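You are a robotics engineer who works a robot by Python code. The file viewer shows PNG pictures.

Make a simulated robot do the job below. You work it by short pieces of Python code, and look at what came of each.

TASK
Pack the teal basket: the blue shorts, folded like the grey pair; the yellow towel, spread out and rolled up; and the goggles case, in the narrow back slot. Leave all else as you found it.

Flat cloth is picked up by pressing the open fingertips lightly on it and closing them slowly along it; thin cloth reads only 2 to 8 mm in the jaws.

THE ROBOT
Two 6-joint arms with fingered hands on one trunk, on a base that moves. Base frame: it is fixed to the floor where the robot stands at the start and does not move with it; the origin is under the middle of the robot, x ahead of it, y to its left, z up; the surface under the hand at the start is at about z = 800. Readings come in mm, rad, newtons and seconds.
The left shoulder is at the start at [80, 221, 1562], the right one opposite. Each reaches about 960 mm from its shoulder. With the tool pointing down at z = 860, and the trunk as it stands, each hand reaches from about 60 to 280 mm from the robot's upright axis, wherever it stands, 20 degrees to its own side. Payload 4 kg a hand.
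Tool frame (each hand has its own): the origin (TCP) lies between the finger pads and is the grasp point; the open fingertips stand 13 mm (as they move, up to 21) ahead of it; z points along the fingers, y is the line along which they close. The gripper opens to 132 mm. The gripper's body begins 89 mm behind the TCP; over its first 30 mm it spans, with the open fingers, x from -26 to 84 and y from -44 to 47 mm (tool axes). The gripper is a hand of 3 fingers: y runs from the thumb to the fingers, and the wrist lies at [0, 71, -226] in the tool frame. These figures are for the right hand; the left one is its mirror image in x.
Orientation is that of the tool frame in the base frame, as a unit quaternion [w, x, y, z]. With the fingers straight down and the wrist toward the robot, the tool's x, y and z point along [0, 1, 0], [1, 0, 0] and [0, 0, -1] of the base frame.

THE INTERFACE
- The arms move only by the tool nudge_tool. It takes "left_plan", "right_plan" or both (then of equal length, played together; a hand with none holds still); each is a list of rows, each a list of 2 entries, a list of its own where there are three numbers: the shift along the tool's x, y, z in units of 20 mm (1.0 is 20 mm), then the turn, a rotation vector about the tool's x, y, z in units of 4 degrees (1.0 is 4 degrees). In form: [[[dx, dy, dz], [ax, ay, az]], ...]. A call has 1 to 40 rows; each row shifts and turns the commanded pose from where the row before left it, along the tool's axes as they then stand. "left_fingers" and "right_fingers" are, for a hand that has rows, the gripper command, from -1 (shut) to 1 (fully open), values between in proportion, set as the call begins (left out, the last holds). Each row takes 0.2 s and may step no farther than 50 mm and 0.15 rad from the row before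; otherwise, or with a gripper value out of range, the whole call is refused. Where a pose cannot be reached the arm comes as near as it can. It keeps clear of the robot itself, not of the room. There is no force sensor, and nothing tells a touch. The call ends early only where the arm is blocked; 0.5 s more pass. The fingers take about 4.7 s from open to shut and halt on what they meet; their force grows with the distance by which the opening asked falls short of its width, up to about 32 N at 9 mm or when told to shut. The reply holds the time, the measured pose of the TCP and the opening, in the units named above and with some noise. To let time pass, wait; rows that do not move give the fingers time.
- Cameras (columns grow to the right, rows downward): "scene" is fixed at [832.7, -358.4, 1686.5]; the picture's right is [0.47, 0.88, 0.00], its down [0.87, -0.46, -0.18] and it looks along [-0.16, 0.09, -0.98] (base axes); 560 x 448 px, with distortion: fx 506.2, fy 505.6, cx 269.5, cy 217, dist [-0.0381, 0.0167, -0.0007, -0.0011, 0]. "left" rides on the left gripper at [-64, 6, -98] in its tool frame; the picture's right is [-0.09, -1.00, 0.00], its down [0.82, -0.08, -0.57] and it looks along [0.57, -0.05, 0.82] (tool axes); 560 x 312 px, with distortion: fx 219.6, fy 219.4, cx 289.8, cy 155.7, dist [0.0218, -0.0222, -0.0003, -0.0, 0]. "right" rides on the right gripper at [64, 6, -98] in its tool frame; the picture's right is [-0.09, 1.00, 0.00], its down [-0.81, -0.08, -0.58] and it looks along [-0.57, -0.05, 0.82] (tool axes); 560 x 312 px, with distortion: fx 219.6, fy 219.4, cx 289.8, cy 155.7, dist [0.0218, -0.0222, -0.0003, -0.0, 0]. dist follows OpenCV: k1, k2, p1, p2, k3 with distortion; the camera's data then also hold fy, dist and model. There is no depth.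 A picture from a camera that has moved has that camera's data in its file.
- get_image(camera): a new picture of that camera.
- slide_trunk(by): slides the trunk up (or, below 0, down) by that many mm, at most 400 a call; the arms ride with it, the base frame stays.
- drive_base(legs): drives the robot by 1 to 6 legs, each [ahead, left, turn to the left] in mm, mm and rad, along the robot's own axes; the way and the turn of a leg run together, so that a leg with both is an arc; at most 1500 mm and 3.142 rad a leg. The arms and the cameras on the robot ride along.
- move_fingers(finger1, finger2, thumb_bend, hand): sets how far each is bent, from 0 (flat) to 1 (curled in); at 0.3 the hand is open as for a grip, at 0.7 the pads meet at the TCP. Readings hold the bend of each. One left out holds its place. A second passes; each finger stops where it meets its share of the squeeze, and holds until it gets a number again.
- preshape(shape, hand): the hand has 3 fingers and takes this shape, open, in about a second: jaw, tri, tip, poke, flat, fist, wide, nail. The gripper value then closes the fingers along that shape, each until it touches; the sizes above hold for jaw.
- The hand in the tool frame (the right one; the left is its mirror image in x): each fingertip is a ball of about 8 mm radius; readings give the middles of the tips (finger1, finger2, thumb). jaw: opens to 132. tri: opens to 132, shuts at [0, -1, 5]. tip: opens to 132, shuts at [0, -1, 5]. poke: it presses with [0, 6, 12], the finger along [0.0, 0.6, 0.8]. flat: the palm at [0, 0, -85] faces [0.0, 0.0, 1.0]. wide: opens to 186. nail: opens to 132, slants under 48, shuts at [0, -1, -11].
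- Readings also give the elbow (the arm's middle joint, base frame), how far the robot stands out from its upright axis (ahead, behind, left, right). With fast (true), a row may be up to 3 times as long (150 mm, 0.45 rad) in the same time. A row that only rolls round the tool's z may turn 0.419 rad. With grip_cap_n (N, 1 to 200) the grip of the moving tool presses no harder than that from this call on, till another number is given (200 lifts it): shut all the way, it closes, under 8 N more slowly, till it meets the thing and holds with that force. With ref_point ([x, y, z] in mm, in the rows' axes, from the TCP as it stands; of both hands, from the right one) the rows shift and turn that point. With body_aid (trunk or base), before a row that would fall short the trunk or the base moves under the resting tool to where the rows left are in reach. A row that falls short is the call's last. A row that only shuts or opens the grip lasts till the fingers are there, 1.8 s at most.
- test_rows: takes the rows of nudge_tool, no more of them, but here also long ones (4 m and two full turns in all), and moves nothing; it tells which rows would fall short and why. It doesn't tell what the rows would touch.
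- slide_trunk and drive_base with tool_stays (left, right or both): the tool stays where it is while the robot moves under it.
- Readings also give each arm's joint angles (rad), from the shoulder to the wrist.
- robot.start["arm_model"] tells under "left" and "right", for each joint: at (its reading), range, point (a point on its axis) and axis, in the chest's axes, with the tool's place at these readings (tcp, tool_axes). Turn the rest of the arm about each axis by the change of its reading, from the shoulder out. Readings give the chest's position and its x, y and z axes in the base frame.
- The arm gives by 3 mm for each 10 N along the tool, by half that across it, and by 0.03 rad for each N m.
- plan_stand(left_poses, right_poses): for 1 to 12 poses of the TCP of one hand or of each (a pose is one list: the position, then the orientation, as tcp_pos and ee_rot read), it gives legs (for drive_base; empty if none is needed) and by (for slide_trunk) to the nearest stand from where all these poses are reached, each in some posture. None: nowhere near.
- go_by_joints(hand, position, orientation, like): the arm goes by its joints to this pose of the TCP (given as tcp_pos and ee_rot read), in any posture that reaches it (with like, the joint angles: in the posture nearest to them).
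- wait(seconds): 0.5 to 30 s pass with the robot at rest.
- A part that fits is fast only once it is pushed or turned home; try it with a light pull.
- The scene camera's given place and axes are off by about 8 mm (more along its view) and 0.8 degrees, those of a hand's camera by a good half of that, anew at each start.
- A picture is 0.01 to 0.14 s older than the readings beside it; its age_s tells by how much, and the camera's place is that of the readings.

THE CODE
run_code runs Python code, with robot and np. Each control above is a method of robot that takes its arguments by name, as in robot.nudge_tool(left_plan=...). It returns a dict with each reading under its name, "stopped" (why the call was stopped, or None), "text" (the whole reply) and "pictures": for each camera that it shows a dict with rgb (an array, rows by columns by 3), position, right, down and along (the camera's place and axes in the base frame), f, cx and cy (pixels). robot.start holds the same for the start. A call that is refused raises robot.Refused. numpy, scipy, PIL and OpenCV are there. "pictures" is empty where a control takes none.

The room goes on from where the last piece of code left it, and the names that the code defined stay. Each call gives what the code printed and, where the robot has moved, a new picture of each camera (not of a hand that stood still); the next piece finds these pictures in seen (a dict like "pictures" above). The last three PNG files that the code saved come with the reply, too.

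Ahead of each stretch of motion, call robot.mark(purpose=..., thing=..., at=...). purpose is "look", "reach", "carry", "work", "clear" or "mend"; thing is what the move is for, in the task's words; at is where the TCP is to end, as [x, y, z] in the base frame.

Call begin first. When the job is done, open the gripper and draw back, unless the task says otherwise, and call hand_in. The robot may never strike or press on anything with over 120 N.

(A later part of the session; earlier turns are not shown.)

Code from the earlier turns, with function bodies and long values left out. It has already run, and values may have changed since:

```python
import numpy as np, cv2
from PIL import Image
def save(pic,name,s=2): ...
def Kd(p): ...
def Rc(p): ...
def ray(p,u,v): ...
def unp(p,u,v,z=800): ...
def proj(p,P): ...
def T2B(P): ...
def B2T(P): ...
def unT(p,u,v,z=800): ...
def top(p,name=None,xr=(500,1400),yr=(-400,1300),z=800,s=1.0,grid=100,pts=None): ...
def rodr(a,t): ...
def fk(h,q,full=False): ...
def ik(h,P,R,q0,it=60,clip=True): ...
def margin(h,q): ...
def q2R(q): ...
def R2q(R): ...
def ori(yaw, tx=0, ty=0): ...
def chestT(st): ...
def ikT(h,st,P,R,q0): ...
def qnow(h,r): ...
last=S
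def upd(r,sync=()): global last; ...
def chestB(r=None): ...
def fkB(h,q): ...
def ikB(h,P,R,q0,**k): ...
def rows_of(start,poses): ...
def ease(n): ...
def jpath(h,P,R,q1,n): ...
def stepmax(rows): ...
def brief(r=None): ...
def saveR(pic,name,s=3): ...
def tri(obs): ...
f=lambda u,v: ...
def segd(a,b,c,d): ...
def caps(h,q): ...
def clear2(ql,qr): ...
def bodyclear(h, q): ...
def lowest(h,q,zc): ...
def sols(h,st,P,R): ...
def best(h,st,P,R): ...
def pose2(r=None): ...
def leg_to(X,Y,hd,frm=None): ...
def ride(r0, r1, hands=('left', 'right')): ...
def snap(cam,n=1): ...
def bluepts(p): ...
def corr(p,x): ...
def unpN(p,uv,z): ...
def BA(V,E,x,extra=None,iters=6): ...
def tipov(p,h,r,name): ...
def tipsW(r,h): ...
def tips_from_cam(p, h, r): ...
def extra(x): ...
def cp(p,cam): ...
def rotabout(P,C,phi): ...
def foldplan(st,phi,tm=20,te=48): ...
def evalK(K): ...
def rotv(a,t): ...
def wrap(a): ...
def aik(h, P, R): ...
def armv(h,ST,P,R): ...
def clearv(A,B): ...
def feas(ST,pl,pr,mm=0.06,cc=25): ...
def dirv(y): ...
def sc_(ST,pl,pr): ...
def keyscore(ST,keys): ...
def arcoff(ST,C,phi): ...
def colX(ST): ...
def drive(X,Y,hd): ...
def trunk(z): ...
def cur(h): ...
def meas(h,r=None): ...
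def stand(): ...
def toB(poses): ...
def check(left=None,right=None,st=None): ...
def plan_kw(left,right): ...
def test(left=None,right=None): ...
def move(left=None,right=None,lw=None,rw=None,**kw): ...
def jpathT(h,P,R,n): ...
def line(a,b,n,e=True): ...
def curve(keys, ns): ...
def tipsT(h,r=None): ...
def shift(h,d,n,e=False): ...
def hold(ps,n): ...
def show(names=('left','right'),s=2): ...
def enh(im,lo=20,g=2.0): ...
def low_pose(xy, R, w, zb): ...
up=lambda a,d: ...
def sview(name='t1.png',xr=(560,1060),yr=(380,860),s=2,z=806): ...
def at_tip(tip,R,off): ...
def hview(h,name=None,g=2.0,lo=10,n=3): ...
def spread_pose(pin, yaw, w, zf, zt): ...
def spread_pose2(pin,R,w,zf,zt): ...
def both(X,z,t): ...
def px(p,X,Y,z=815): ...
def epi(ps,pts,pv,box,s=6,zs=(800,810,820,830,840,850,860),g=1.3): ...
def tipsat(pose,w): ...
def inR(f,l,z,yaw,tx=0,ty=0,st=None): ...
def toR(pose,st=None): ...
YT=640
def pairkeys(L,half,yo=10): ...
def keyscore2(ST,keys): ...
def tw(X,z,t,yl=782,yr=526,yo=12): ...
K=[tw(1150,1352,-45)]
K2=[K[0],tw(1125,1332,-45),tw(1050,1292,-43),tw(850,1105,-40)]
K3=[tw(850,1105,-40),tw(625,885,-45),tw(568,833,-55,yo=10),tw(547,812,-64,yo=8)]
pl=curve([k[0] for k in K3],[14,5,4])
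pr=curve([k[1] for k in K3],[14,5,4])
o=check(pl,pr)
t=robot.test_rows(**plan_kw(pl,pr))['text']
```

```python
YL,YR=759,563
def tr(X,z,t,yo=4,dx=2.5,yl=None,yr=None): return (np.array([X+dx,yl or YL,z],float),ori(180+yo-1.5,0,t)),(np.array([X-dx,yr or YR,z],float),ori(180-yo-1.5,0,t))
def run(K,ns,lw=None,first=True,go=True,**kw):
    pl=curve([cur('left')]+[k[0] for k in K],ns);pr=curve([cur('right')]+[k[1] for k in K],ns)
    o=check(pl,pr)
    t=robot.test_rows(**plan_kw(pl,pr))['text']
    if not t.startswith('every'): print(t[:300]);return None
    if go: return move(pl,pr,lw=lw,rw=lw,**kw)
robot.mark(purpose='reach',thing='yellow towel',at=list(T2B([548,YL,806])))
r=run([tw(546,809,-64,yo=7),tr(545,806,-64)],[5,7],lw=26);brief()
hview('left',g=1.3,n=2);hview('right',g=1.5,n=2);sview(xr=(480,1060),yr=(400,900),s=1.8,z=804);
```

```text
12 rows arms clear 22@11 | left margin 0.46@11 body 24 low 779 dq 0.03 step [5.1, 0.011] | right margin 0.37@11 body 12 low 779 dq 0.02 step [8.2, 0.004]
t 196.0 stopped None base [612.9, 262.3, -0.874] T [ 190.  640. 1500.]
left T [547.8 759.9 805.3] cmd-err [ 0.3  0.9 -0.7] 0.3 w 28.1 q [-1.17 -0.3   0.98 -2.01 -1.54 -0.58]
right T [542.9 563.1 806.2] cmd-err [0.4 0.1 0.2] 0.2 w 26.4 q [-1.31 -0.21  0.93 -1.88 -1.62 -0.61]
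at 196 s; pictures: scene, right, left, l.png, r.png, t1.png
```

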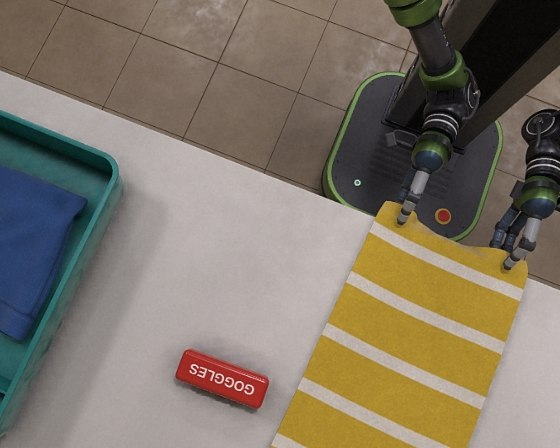

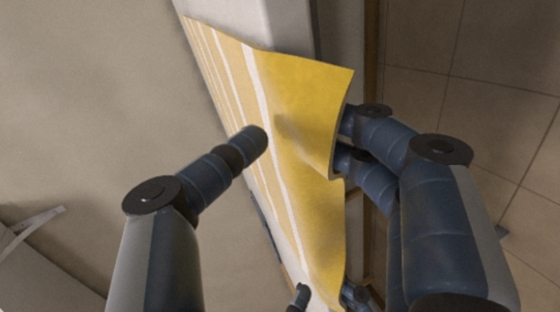

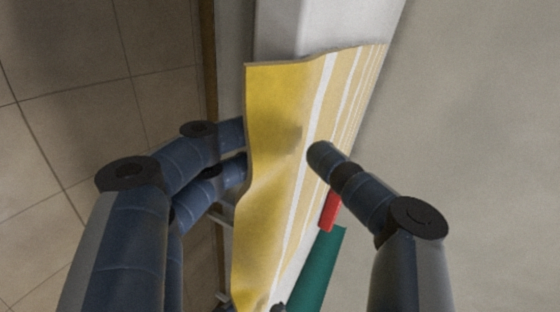

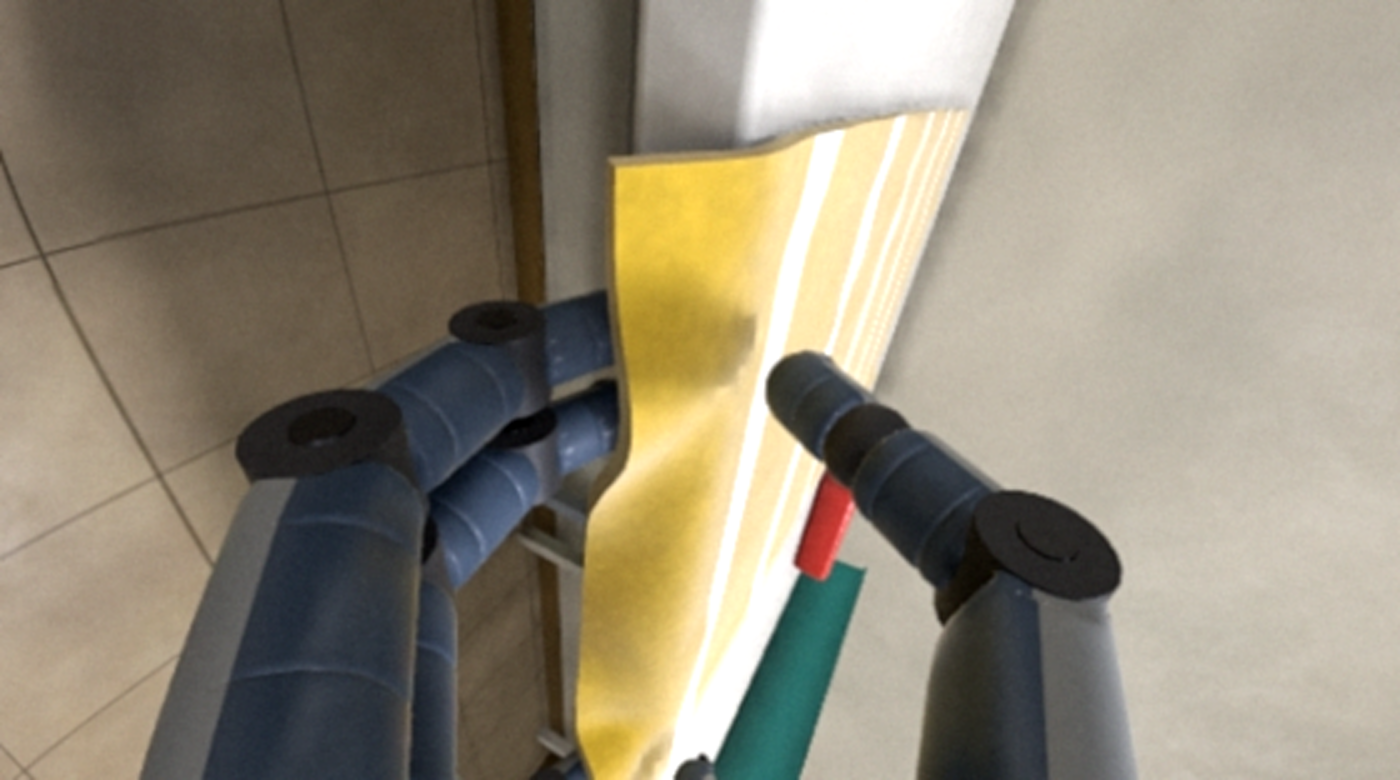

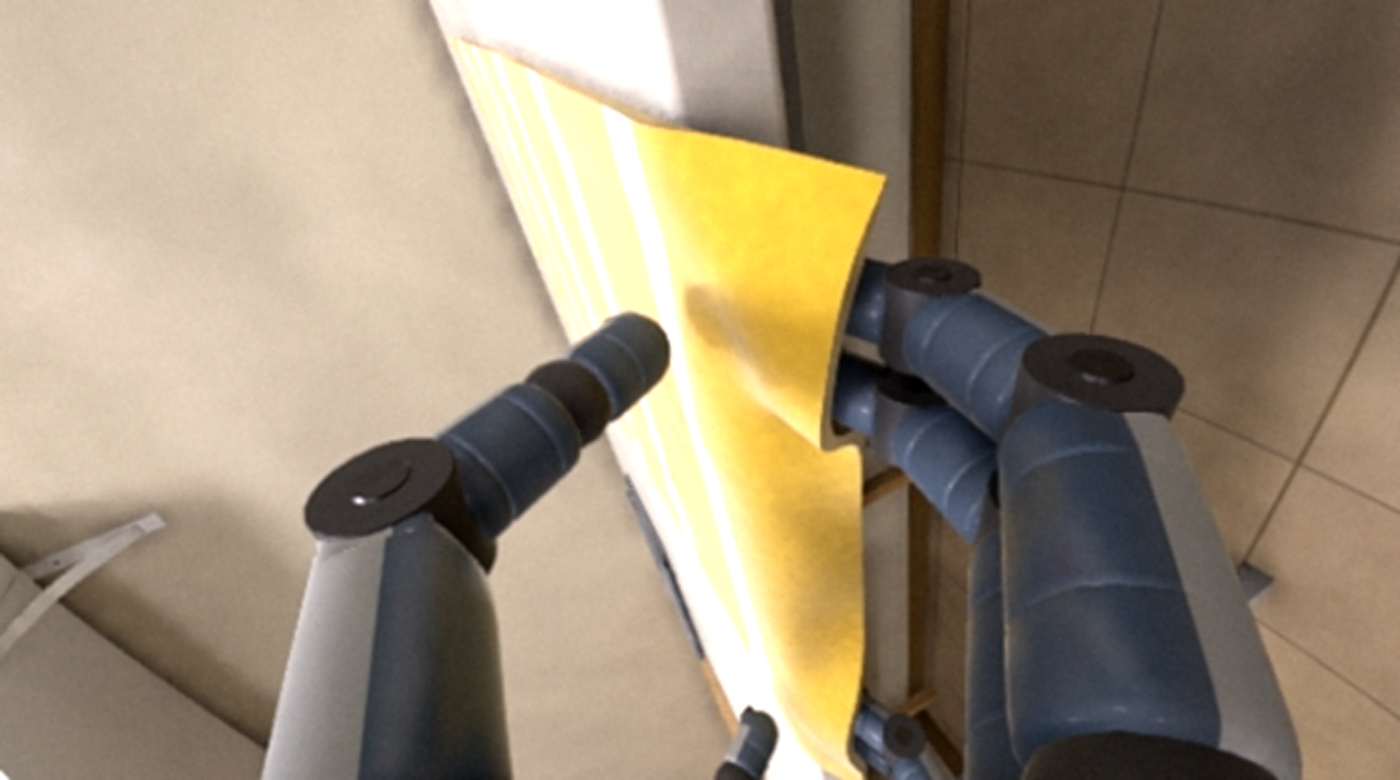

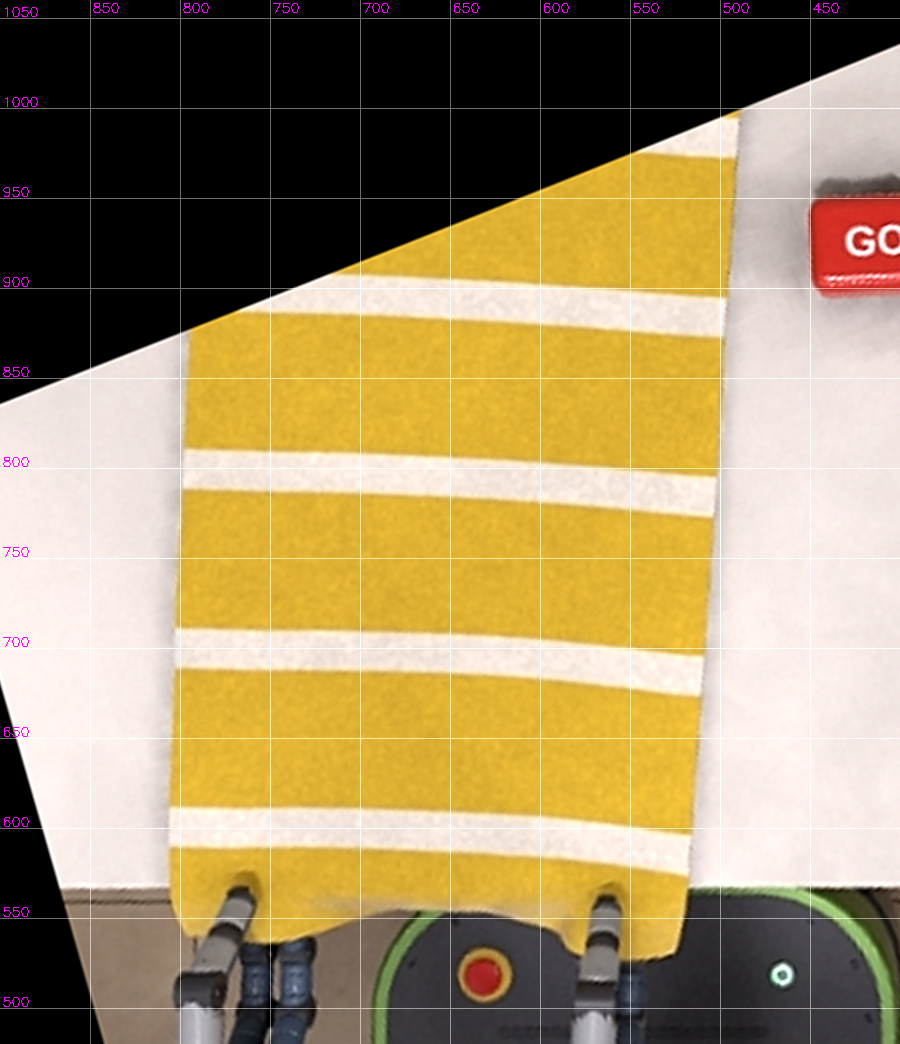

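```python
run([tr(546,808,-64)],[6],lw=0);brief()
robot.mark(purpose='work',thing='yellow towel',at=list(T2B([590,YL,828])))
X0,Y0,h0=pose2();drive(X0-45,Y0,0);brief();print(pose2())
hview('left',g=1.3,n=2);hview('right',g=1.5,n=2);sview(xr=(460,860),yr=(440,880),s=2,z=804);
```

```text
6 rows arms clear 22@0 | left margin 0.46@0 body 25 low 779 dq 0.02 step [0.4, 0.0] | right margin 0.37@0 body 12 low 779 dq 0.02 step [0.4, 0.0]
t 198.4 stopped None base [612.9, 262.3, -0.874] T [ 190.  640. 1500.]
left T [549.  760.  807.6] cmd-err [ 0.5  1.  -0.4] 0.2 w 0.0 q [-1.16 -0.3   0.99 -2.02 -1.53 -0.59]
right T [544.3 562.6 808.4] cmd-err [ 0.8 -0.4  0.4] 0.2 w 0.0 q [-1.3  -0.22  0.94 -1.89 -1.62 -0.62]
t 200.1 stopped None base [581.4, 299.2, -0.872] T [ 146.  640. 1500.]
left T [504.1 760.2 807.3] cmd-err [ 0.3  1.2 -0.5] 0.2 w 0.0 q [-1.16 -0.3   0.99 -2.02 -1.53 -0.59]
right T [499.5 562.6 808.2] cmd-err [ 0.7 -0.4  0.4] 0.2 w 0.0 q [-1.3  -0.22  0.94 -1.89 -1.62 -0.62]
(np.float64(143.4030023711707), np.float64(637.9515490309071), np.float64(0.13808026459221526))
at 200 s; pictures: scene, right, left, l.png, r.png, t1.png
```

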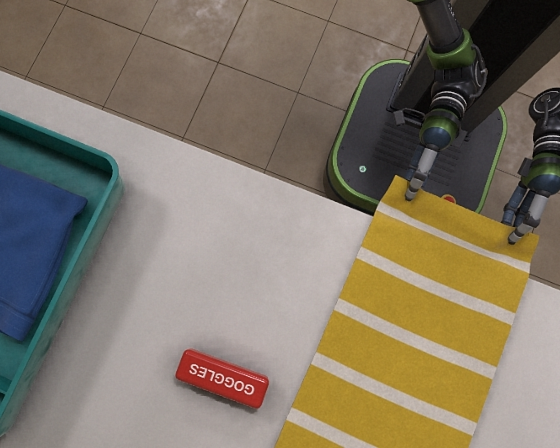

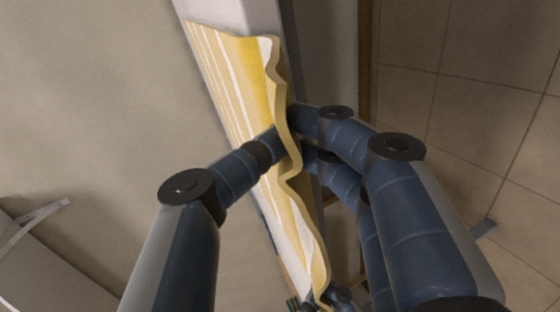

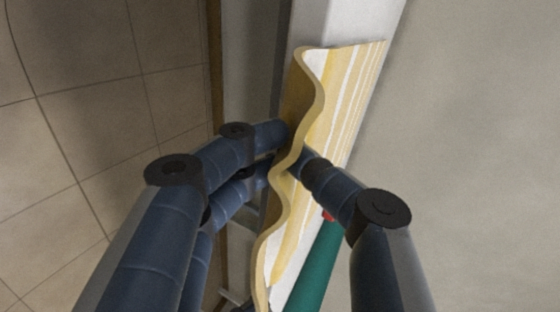

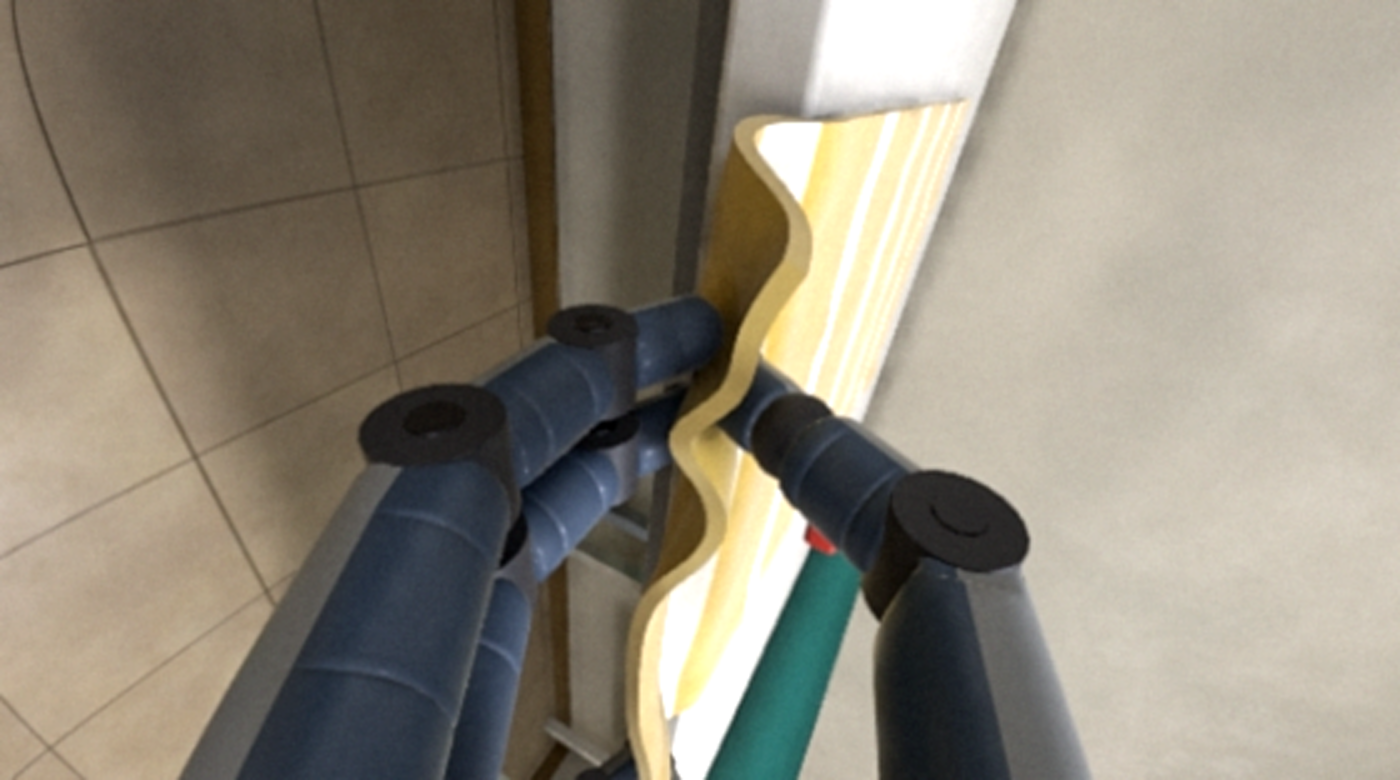

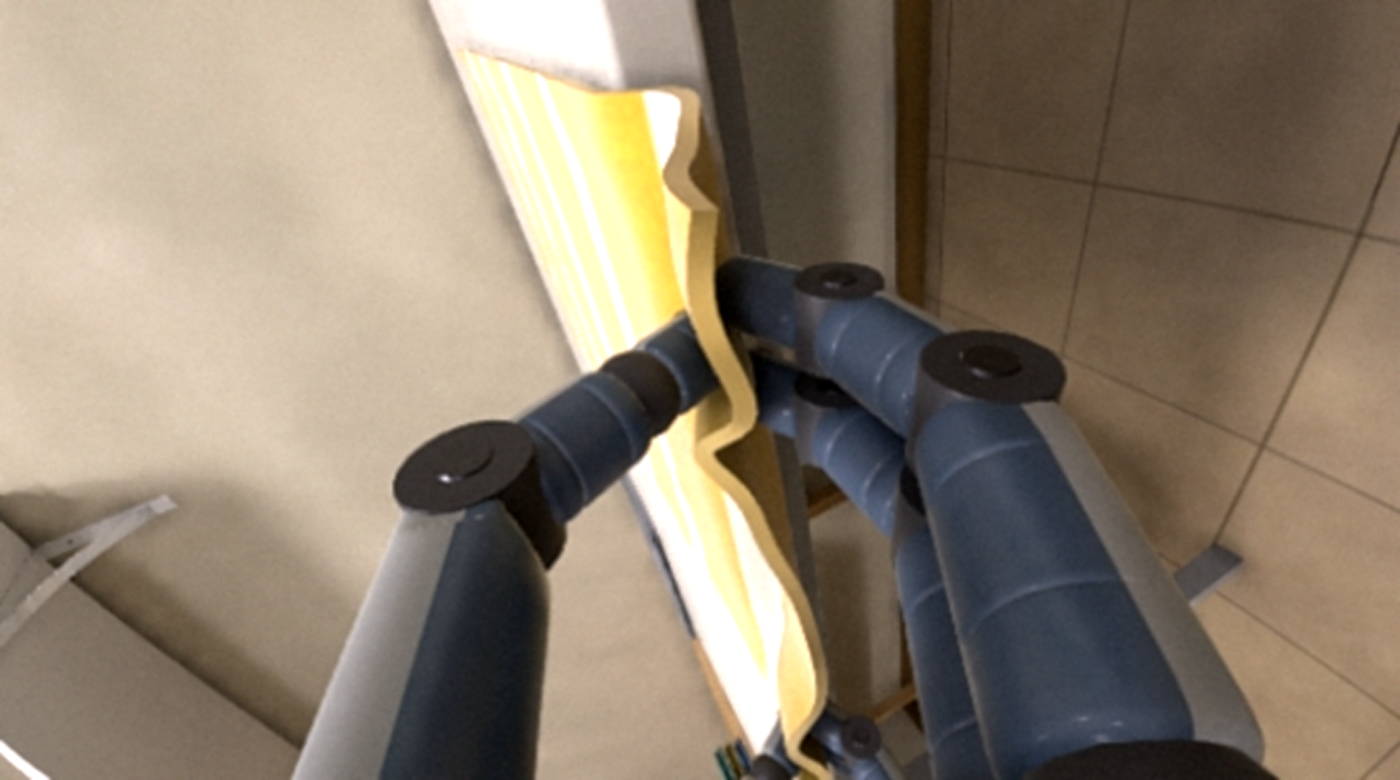

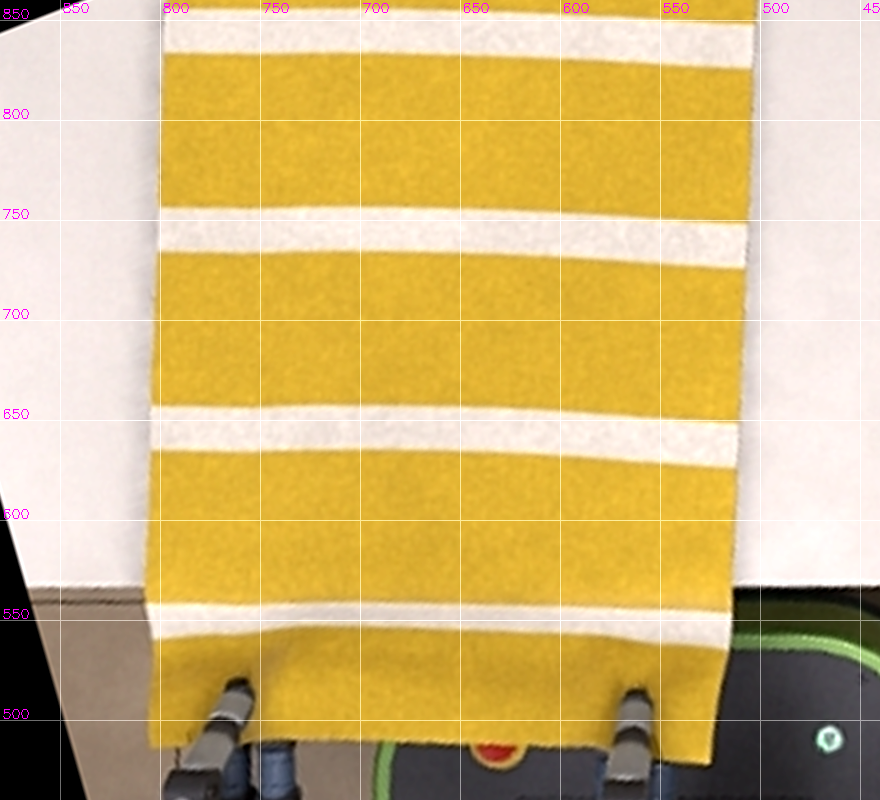

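```python
YL,YR=761.5,561
r=run([tr(512,836,-35),tr(538,851,0),tr(570,845,28),tr(588,826,42)],[5,6,5,4]);brief()
hview('left',g=1.3,n=2);hview('right',g=1.5,n=2);sview(xr=(460,860),yr=(440,880),s=2,z=810);
```

```text
20 rows arms clear 17@19 | left margin 0.11@19 body 36 low 811 dq 0.29 step [7.3, 0.102] | right margin 0.26@19 body 17 low 811 dq 0.22 step [7.3, 0.102]
t 204.8 stopped None base [581.5, 299.0, -0.872] T [ 148.  640. 1500.]
left T [591.1 762.5 826.5] cmd-err [0.6 1.  0.5] 0.5 w 0.0 q [-0.21  0.3   1.06 -0.01 -1.39 -2.89]
right T [586.6 561.4 826.2] cmd-err [1.1 0.4 0.2] 0.3 w 0.0 q [-0.32  0.33  1.01 -0.05 -1.39 -2.75]
at 205 s; pictures: scene, right, left, l.png, r.png, t1.png
```

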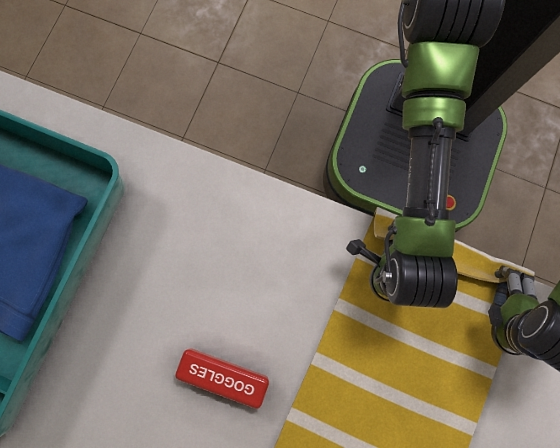

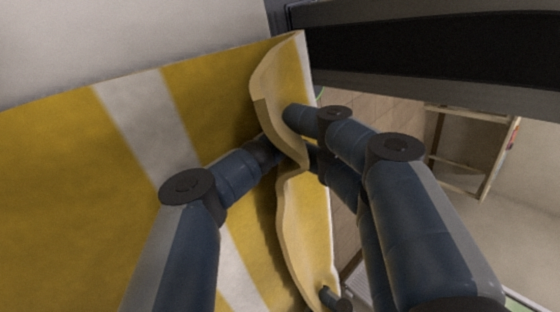

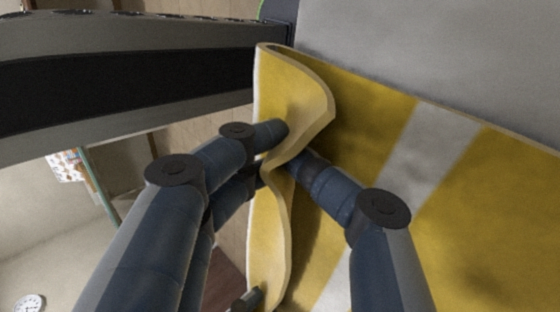

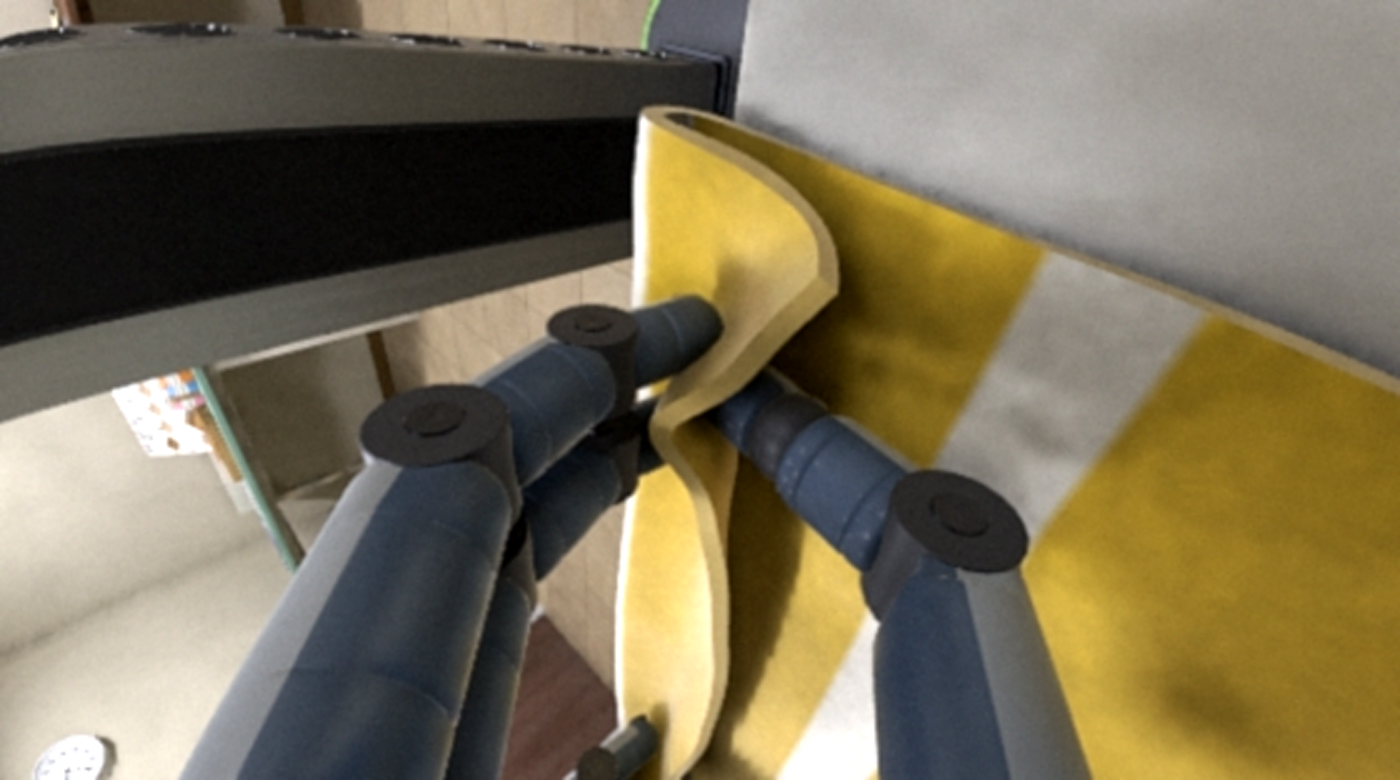

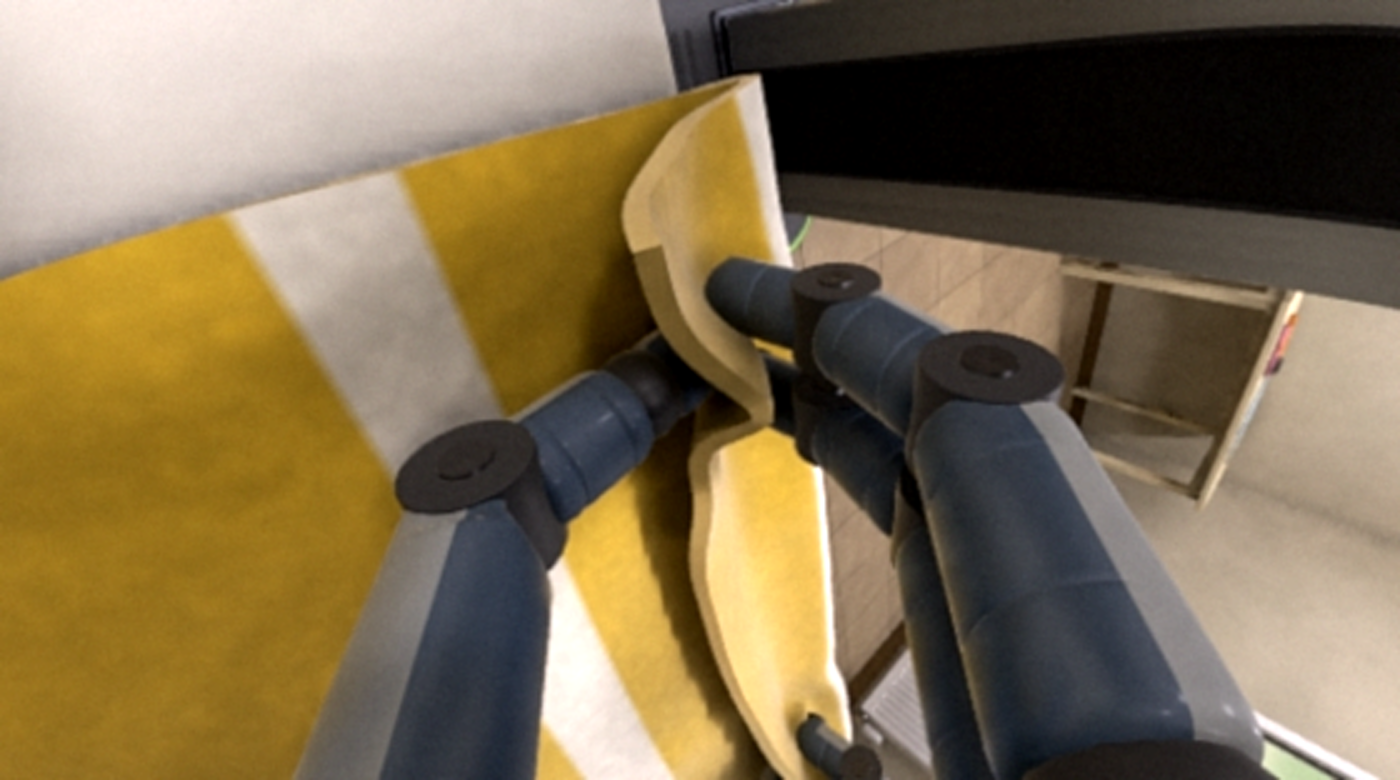

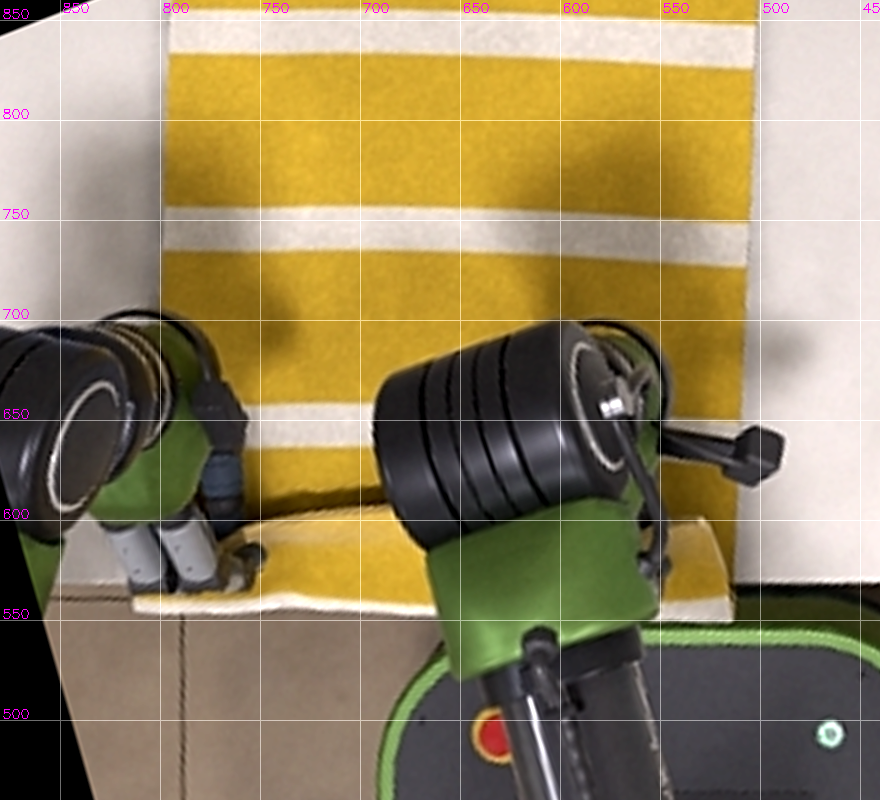

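```python
robot.mark(purpose='reach',thing='yellow towel',at=list(T2B([548,YL,808])))
r=run([tr(590,828,42),tr(608,835,38),tr(600,868,15),tr(570,872,-20)],[2,4,4,5],lw=30);brief()
hview('left',g=1.3,n=2);hview('right',g=1.5,n=2);sview(xr=(460,860),yr=(440,880),s=2,z=810);
```

```text
15 rows arms clear 17@1 | left margin 0.11@1 body 57 low 979 dq 0.25 step [10.8, 0.122] | right margin 0.26@1 body 50 low 979 dq 0.23 step [10.8, 0.122]
t 208.5 stopped None base [581.5, 299.0, -0.872] T [ 145.  640. 1500.]
left T [572.9 762.5 872.4] cmd-err [0.4 1.  0.4] 0.4 w 29.6 q [-0.46 -0.39  1.84 -0.8  -0.61 -2.16]
right T [568.  560.8 873.4] cmd-err [ 0.5 -0.2  1.4] 0.3 w 29.8 q [-0.64 -0.34  1.81 -0.91 -0.78 -1.96]
at 209 s; pictures: scene, right, left, l.png, r.png, t1.png
```

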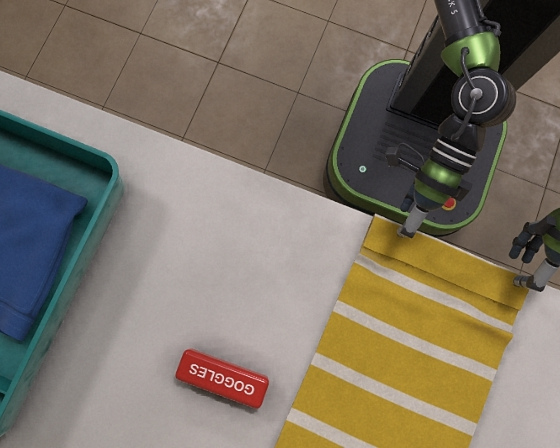

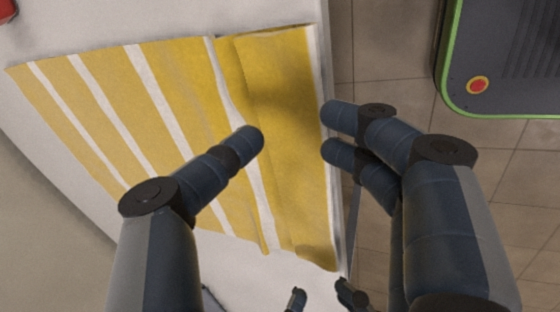

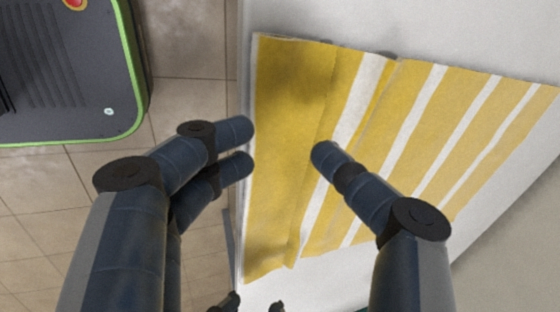

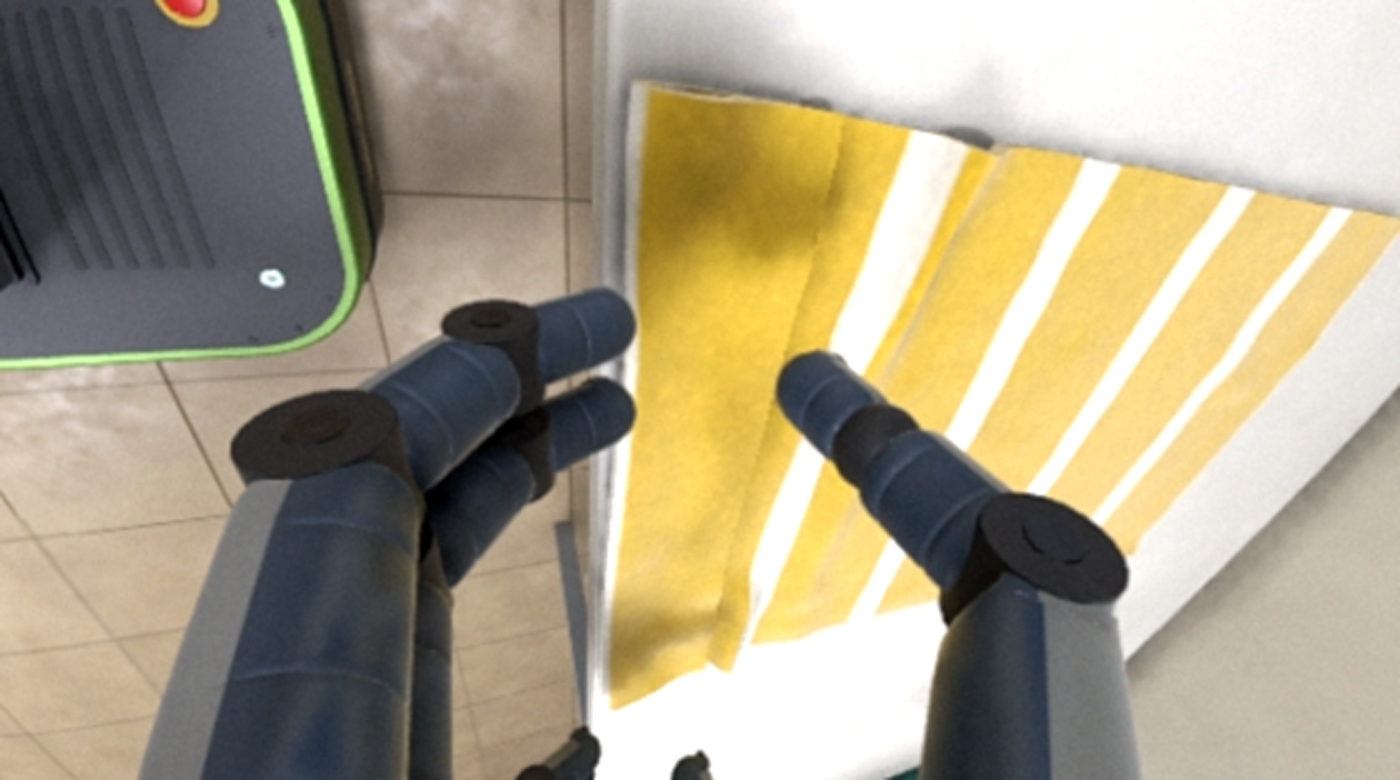

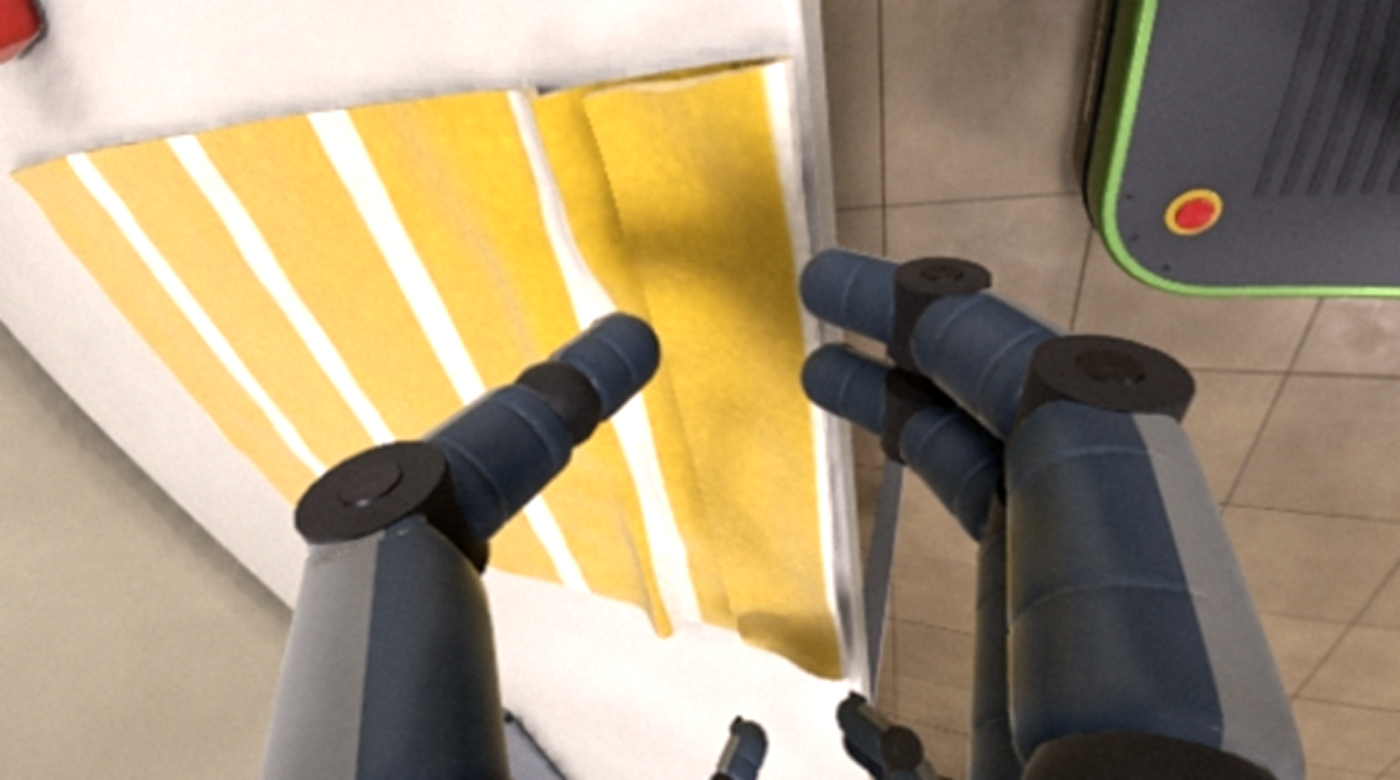

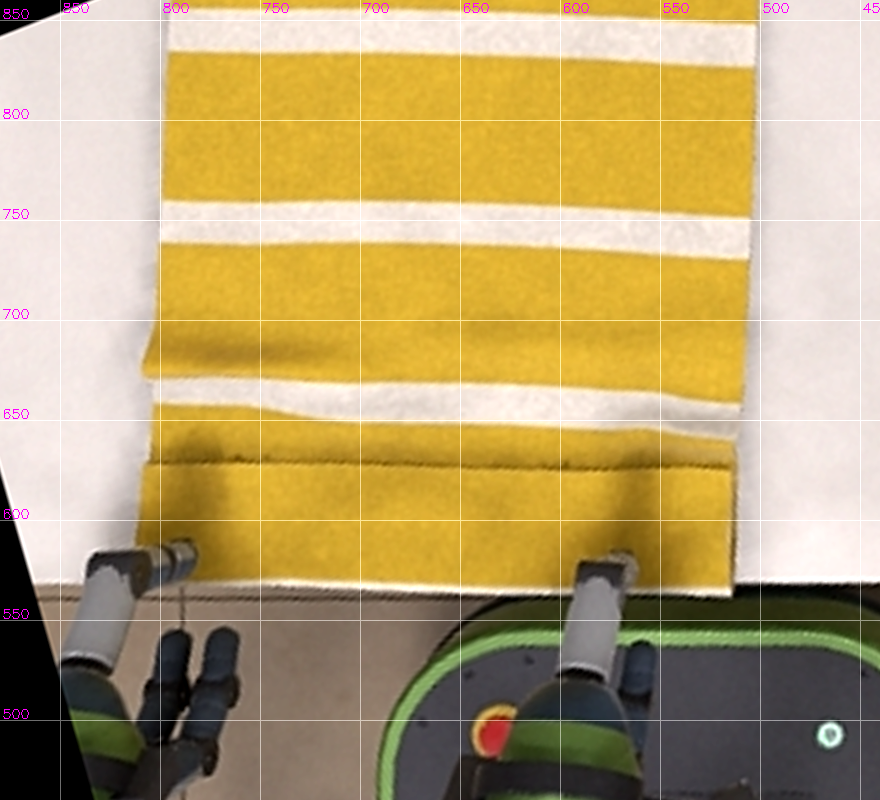

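```python
def ax(t): a=np.radians(t); return np.array([-np.cos(a),np.sin(a)]),np.array([-np.sin(a),-np.cos(a)])
def byT(X,z,t,w,**k): y,zz=ax(t); p=np.array([X,z])+y*(9+w/2)-zz*3.8; return tr(p[0],p[1],t,**k)
def byF(X,z,t,w,**k): y,zz=ax(t); p=np.array([X,z])-y*(8+w/2)-zz*4.6; return tr(p[0],p[1],t,**k)
def tipsXZ(k,w):
    a=tipsat(k[0],w);b=tipsat(k[1],w); return ((a[:2].mean(0)+b[:2].mean(0))/2)[[0,2]].round().tolist(),((a[2]+b[2])/2)[[0,2]].round().tolist()
def rows(Ks,lw=None,go=True,**kw):
    pl=[k[0] for k in Ks];pr=[k[1] for k in Ks];check(pl,pr)
    t=robot.test_rows(**plan_kw(pl,pr))['text']
    if not t.startswith('every'): print(t[:300]);return None
    if go: return move(pl,pr,lw=lw,rw=lw,**kw)
def seq(K,ns,start=None):
    s=start or (cur('left'),cur('right'))
    return list(zip(curve([s[0]]+[k[0] for k in K],ns),curve([s[1]]+[k[1] for k in K],ns)))
def look(z=812,xr=(460,860)):
    a=snap('left',2);b=snap('right',2)
    Image.fromarray(np.hstack([cv2.resize(enh(p['rgb'][0:260,130:450],10,g),None,fx=2.8,fy=2.8,interpolation=cv2.INTER_CUBIC) for p,g in((a,1.05),(b,1.25))])).save('h.png')
    sview(xr=xr,yr=(440,880),s=2,z=z);return a,b
YL,YR=762,561
K=[byT(580,842,-46,36),byT(585,816.5,-50,36),byT(565,815.5,-52,36)]
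print([tipsXZ(k,36) for k in K])
rows(seq(K,[6,4,4]),lw=36);brief();look();
```

```text
[([544.0, 803.0], [580.0, 842.0]), ([552.0, 775.0], [585.0, 816.0]), ([533.0, 773.0], [565.0, 815.0])]
14 rows arms clear 30@12 | left margin 0.66@10 body 53 low 817 dq 0.27 step [9.1, 0.076] | right margin 0.63@13 body 44 low 818 dq 0.20 step [9.1, 0.076]
t 211.9 stopped None base [581.5, 299.0, -0.872] T [ 145.  640. 1500.]
left T [548.9 763.2 797. ] cmd-err [1.1 1.2 0.4] 0.2 w 36.5 q [-0.78 -0.34  1.2  -2.16 -1.04 -0.64]
right T [544.3 560.7 797.8] cmd-err [ 1.4 -0.3  1.2] 0.5 w 35.1 q [-0.98 -0.27  1.15 -1.96 -1.18 -0.72]
at 212 s; pictures: scene, right, left, h.png, t1.png
```

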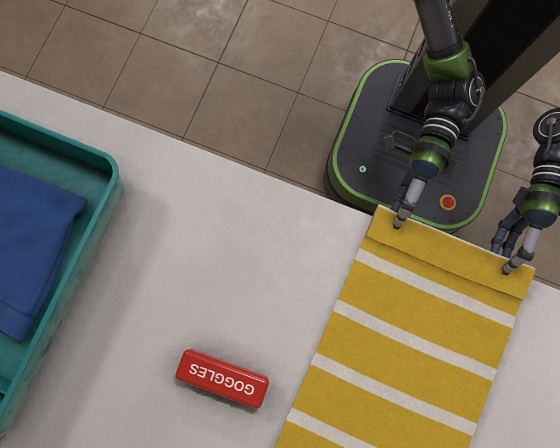

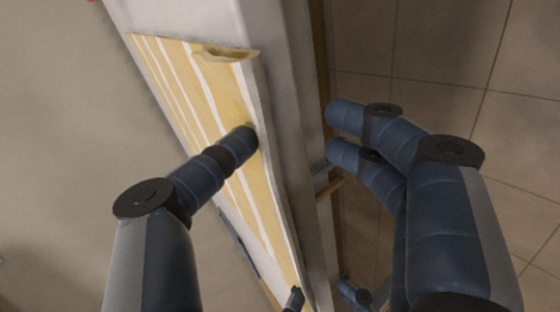

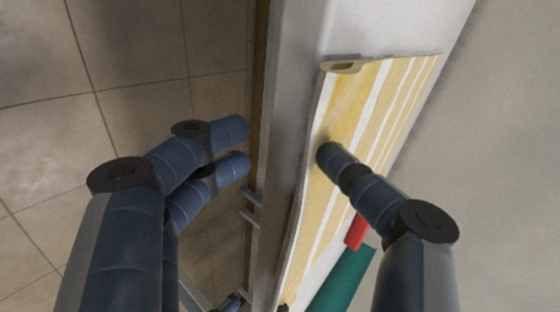

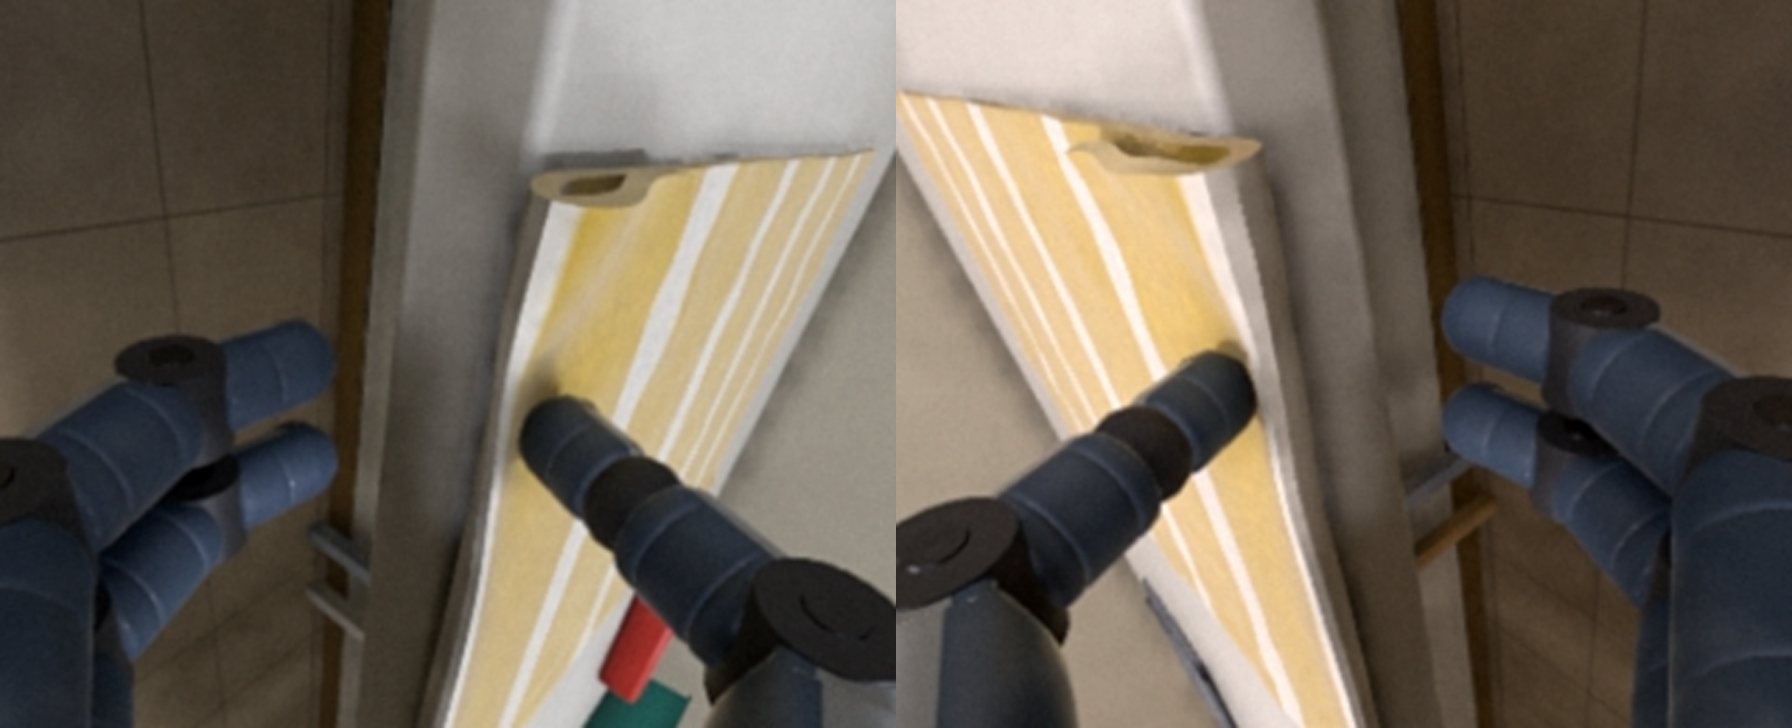

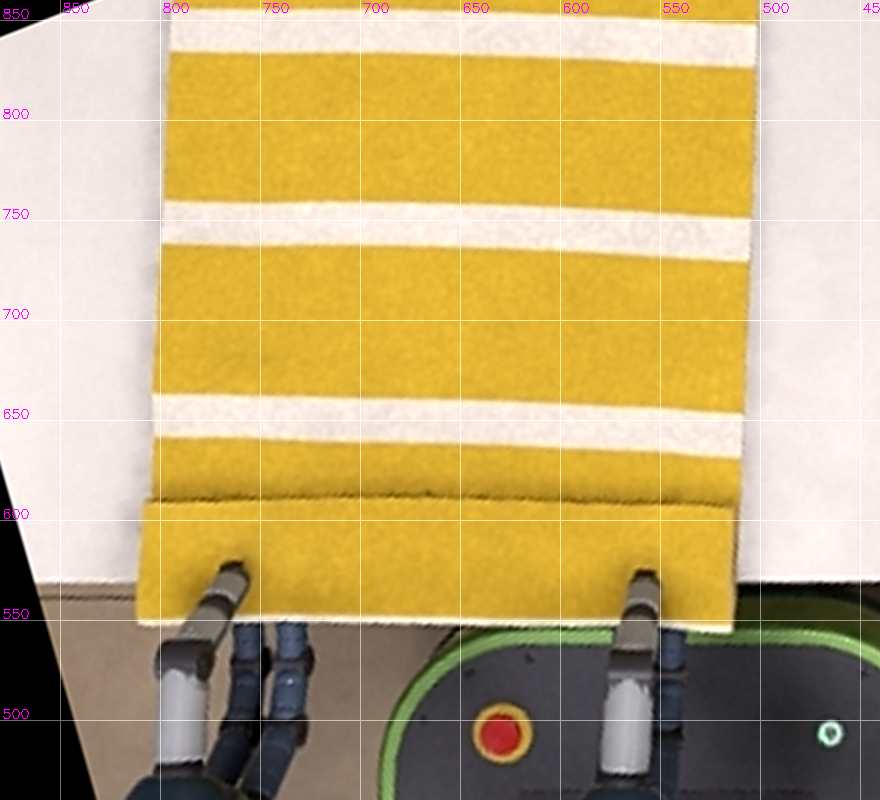

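```python
look()
brief()
```

```text
t 211.9 stopped None base [581.5, 299.0, -0.872] T [ 145.  640. 1500.]
left T [548.9 763.2 797. ] cmd-err [1.1 1.2 0.4] 0.2 w 36.5 q [-0.78 -0.34  1.2  -2.16 -1.04 -0.64]
right T [544.3 560.7 797.8] cmd-err [ 1.4 -0.3  1.2] 0.5 w 35.1 q [-0.98 -0.27  1.15 -1.96 -1.18 -0.72]
at 212 s; pictures: h.png, t1.png
```

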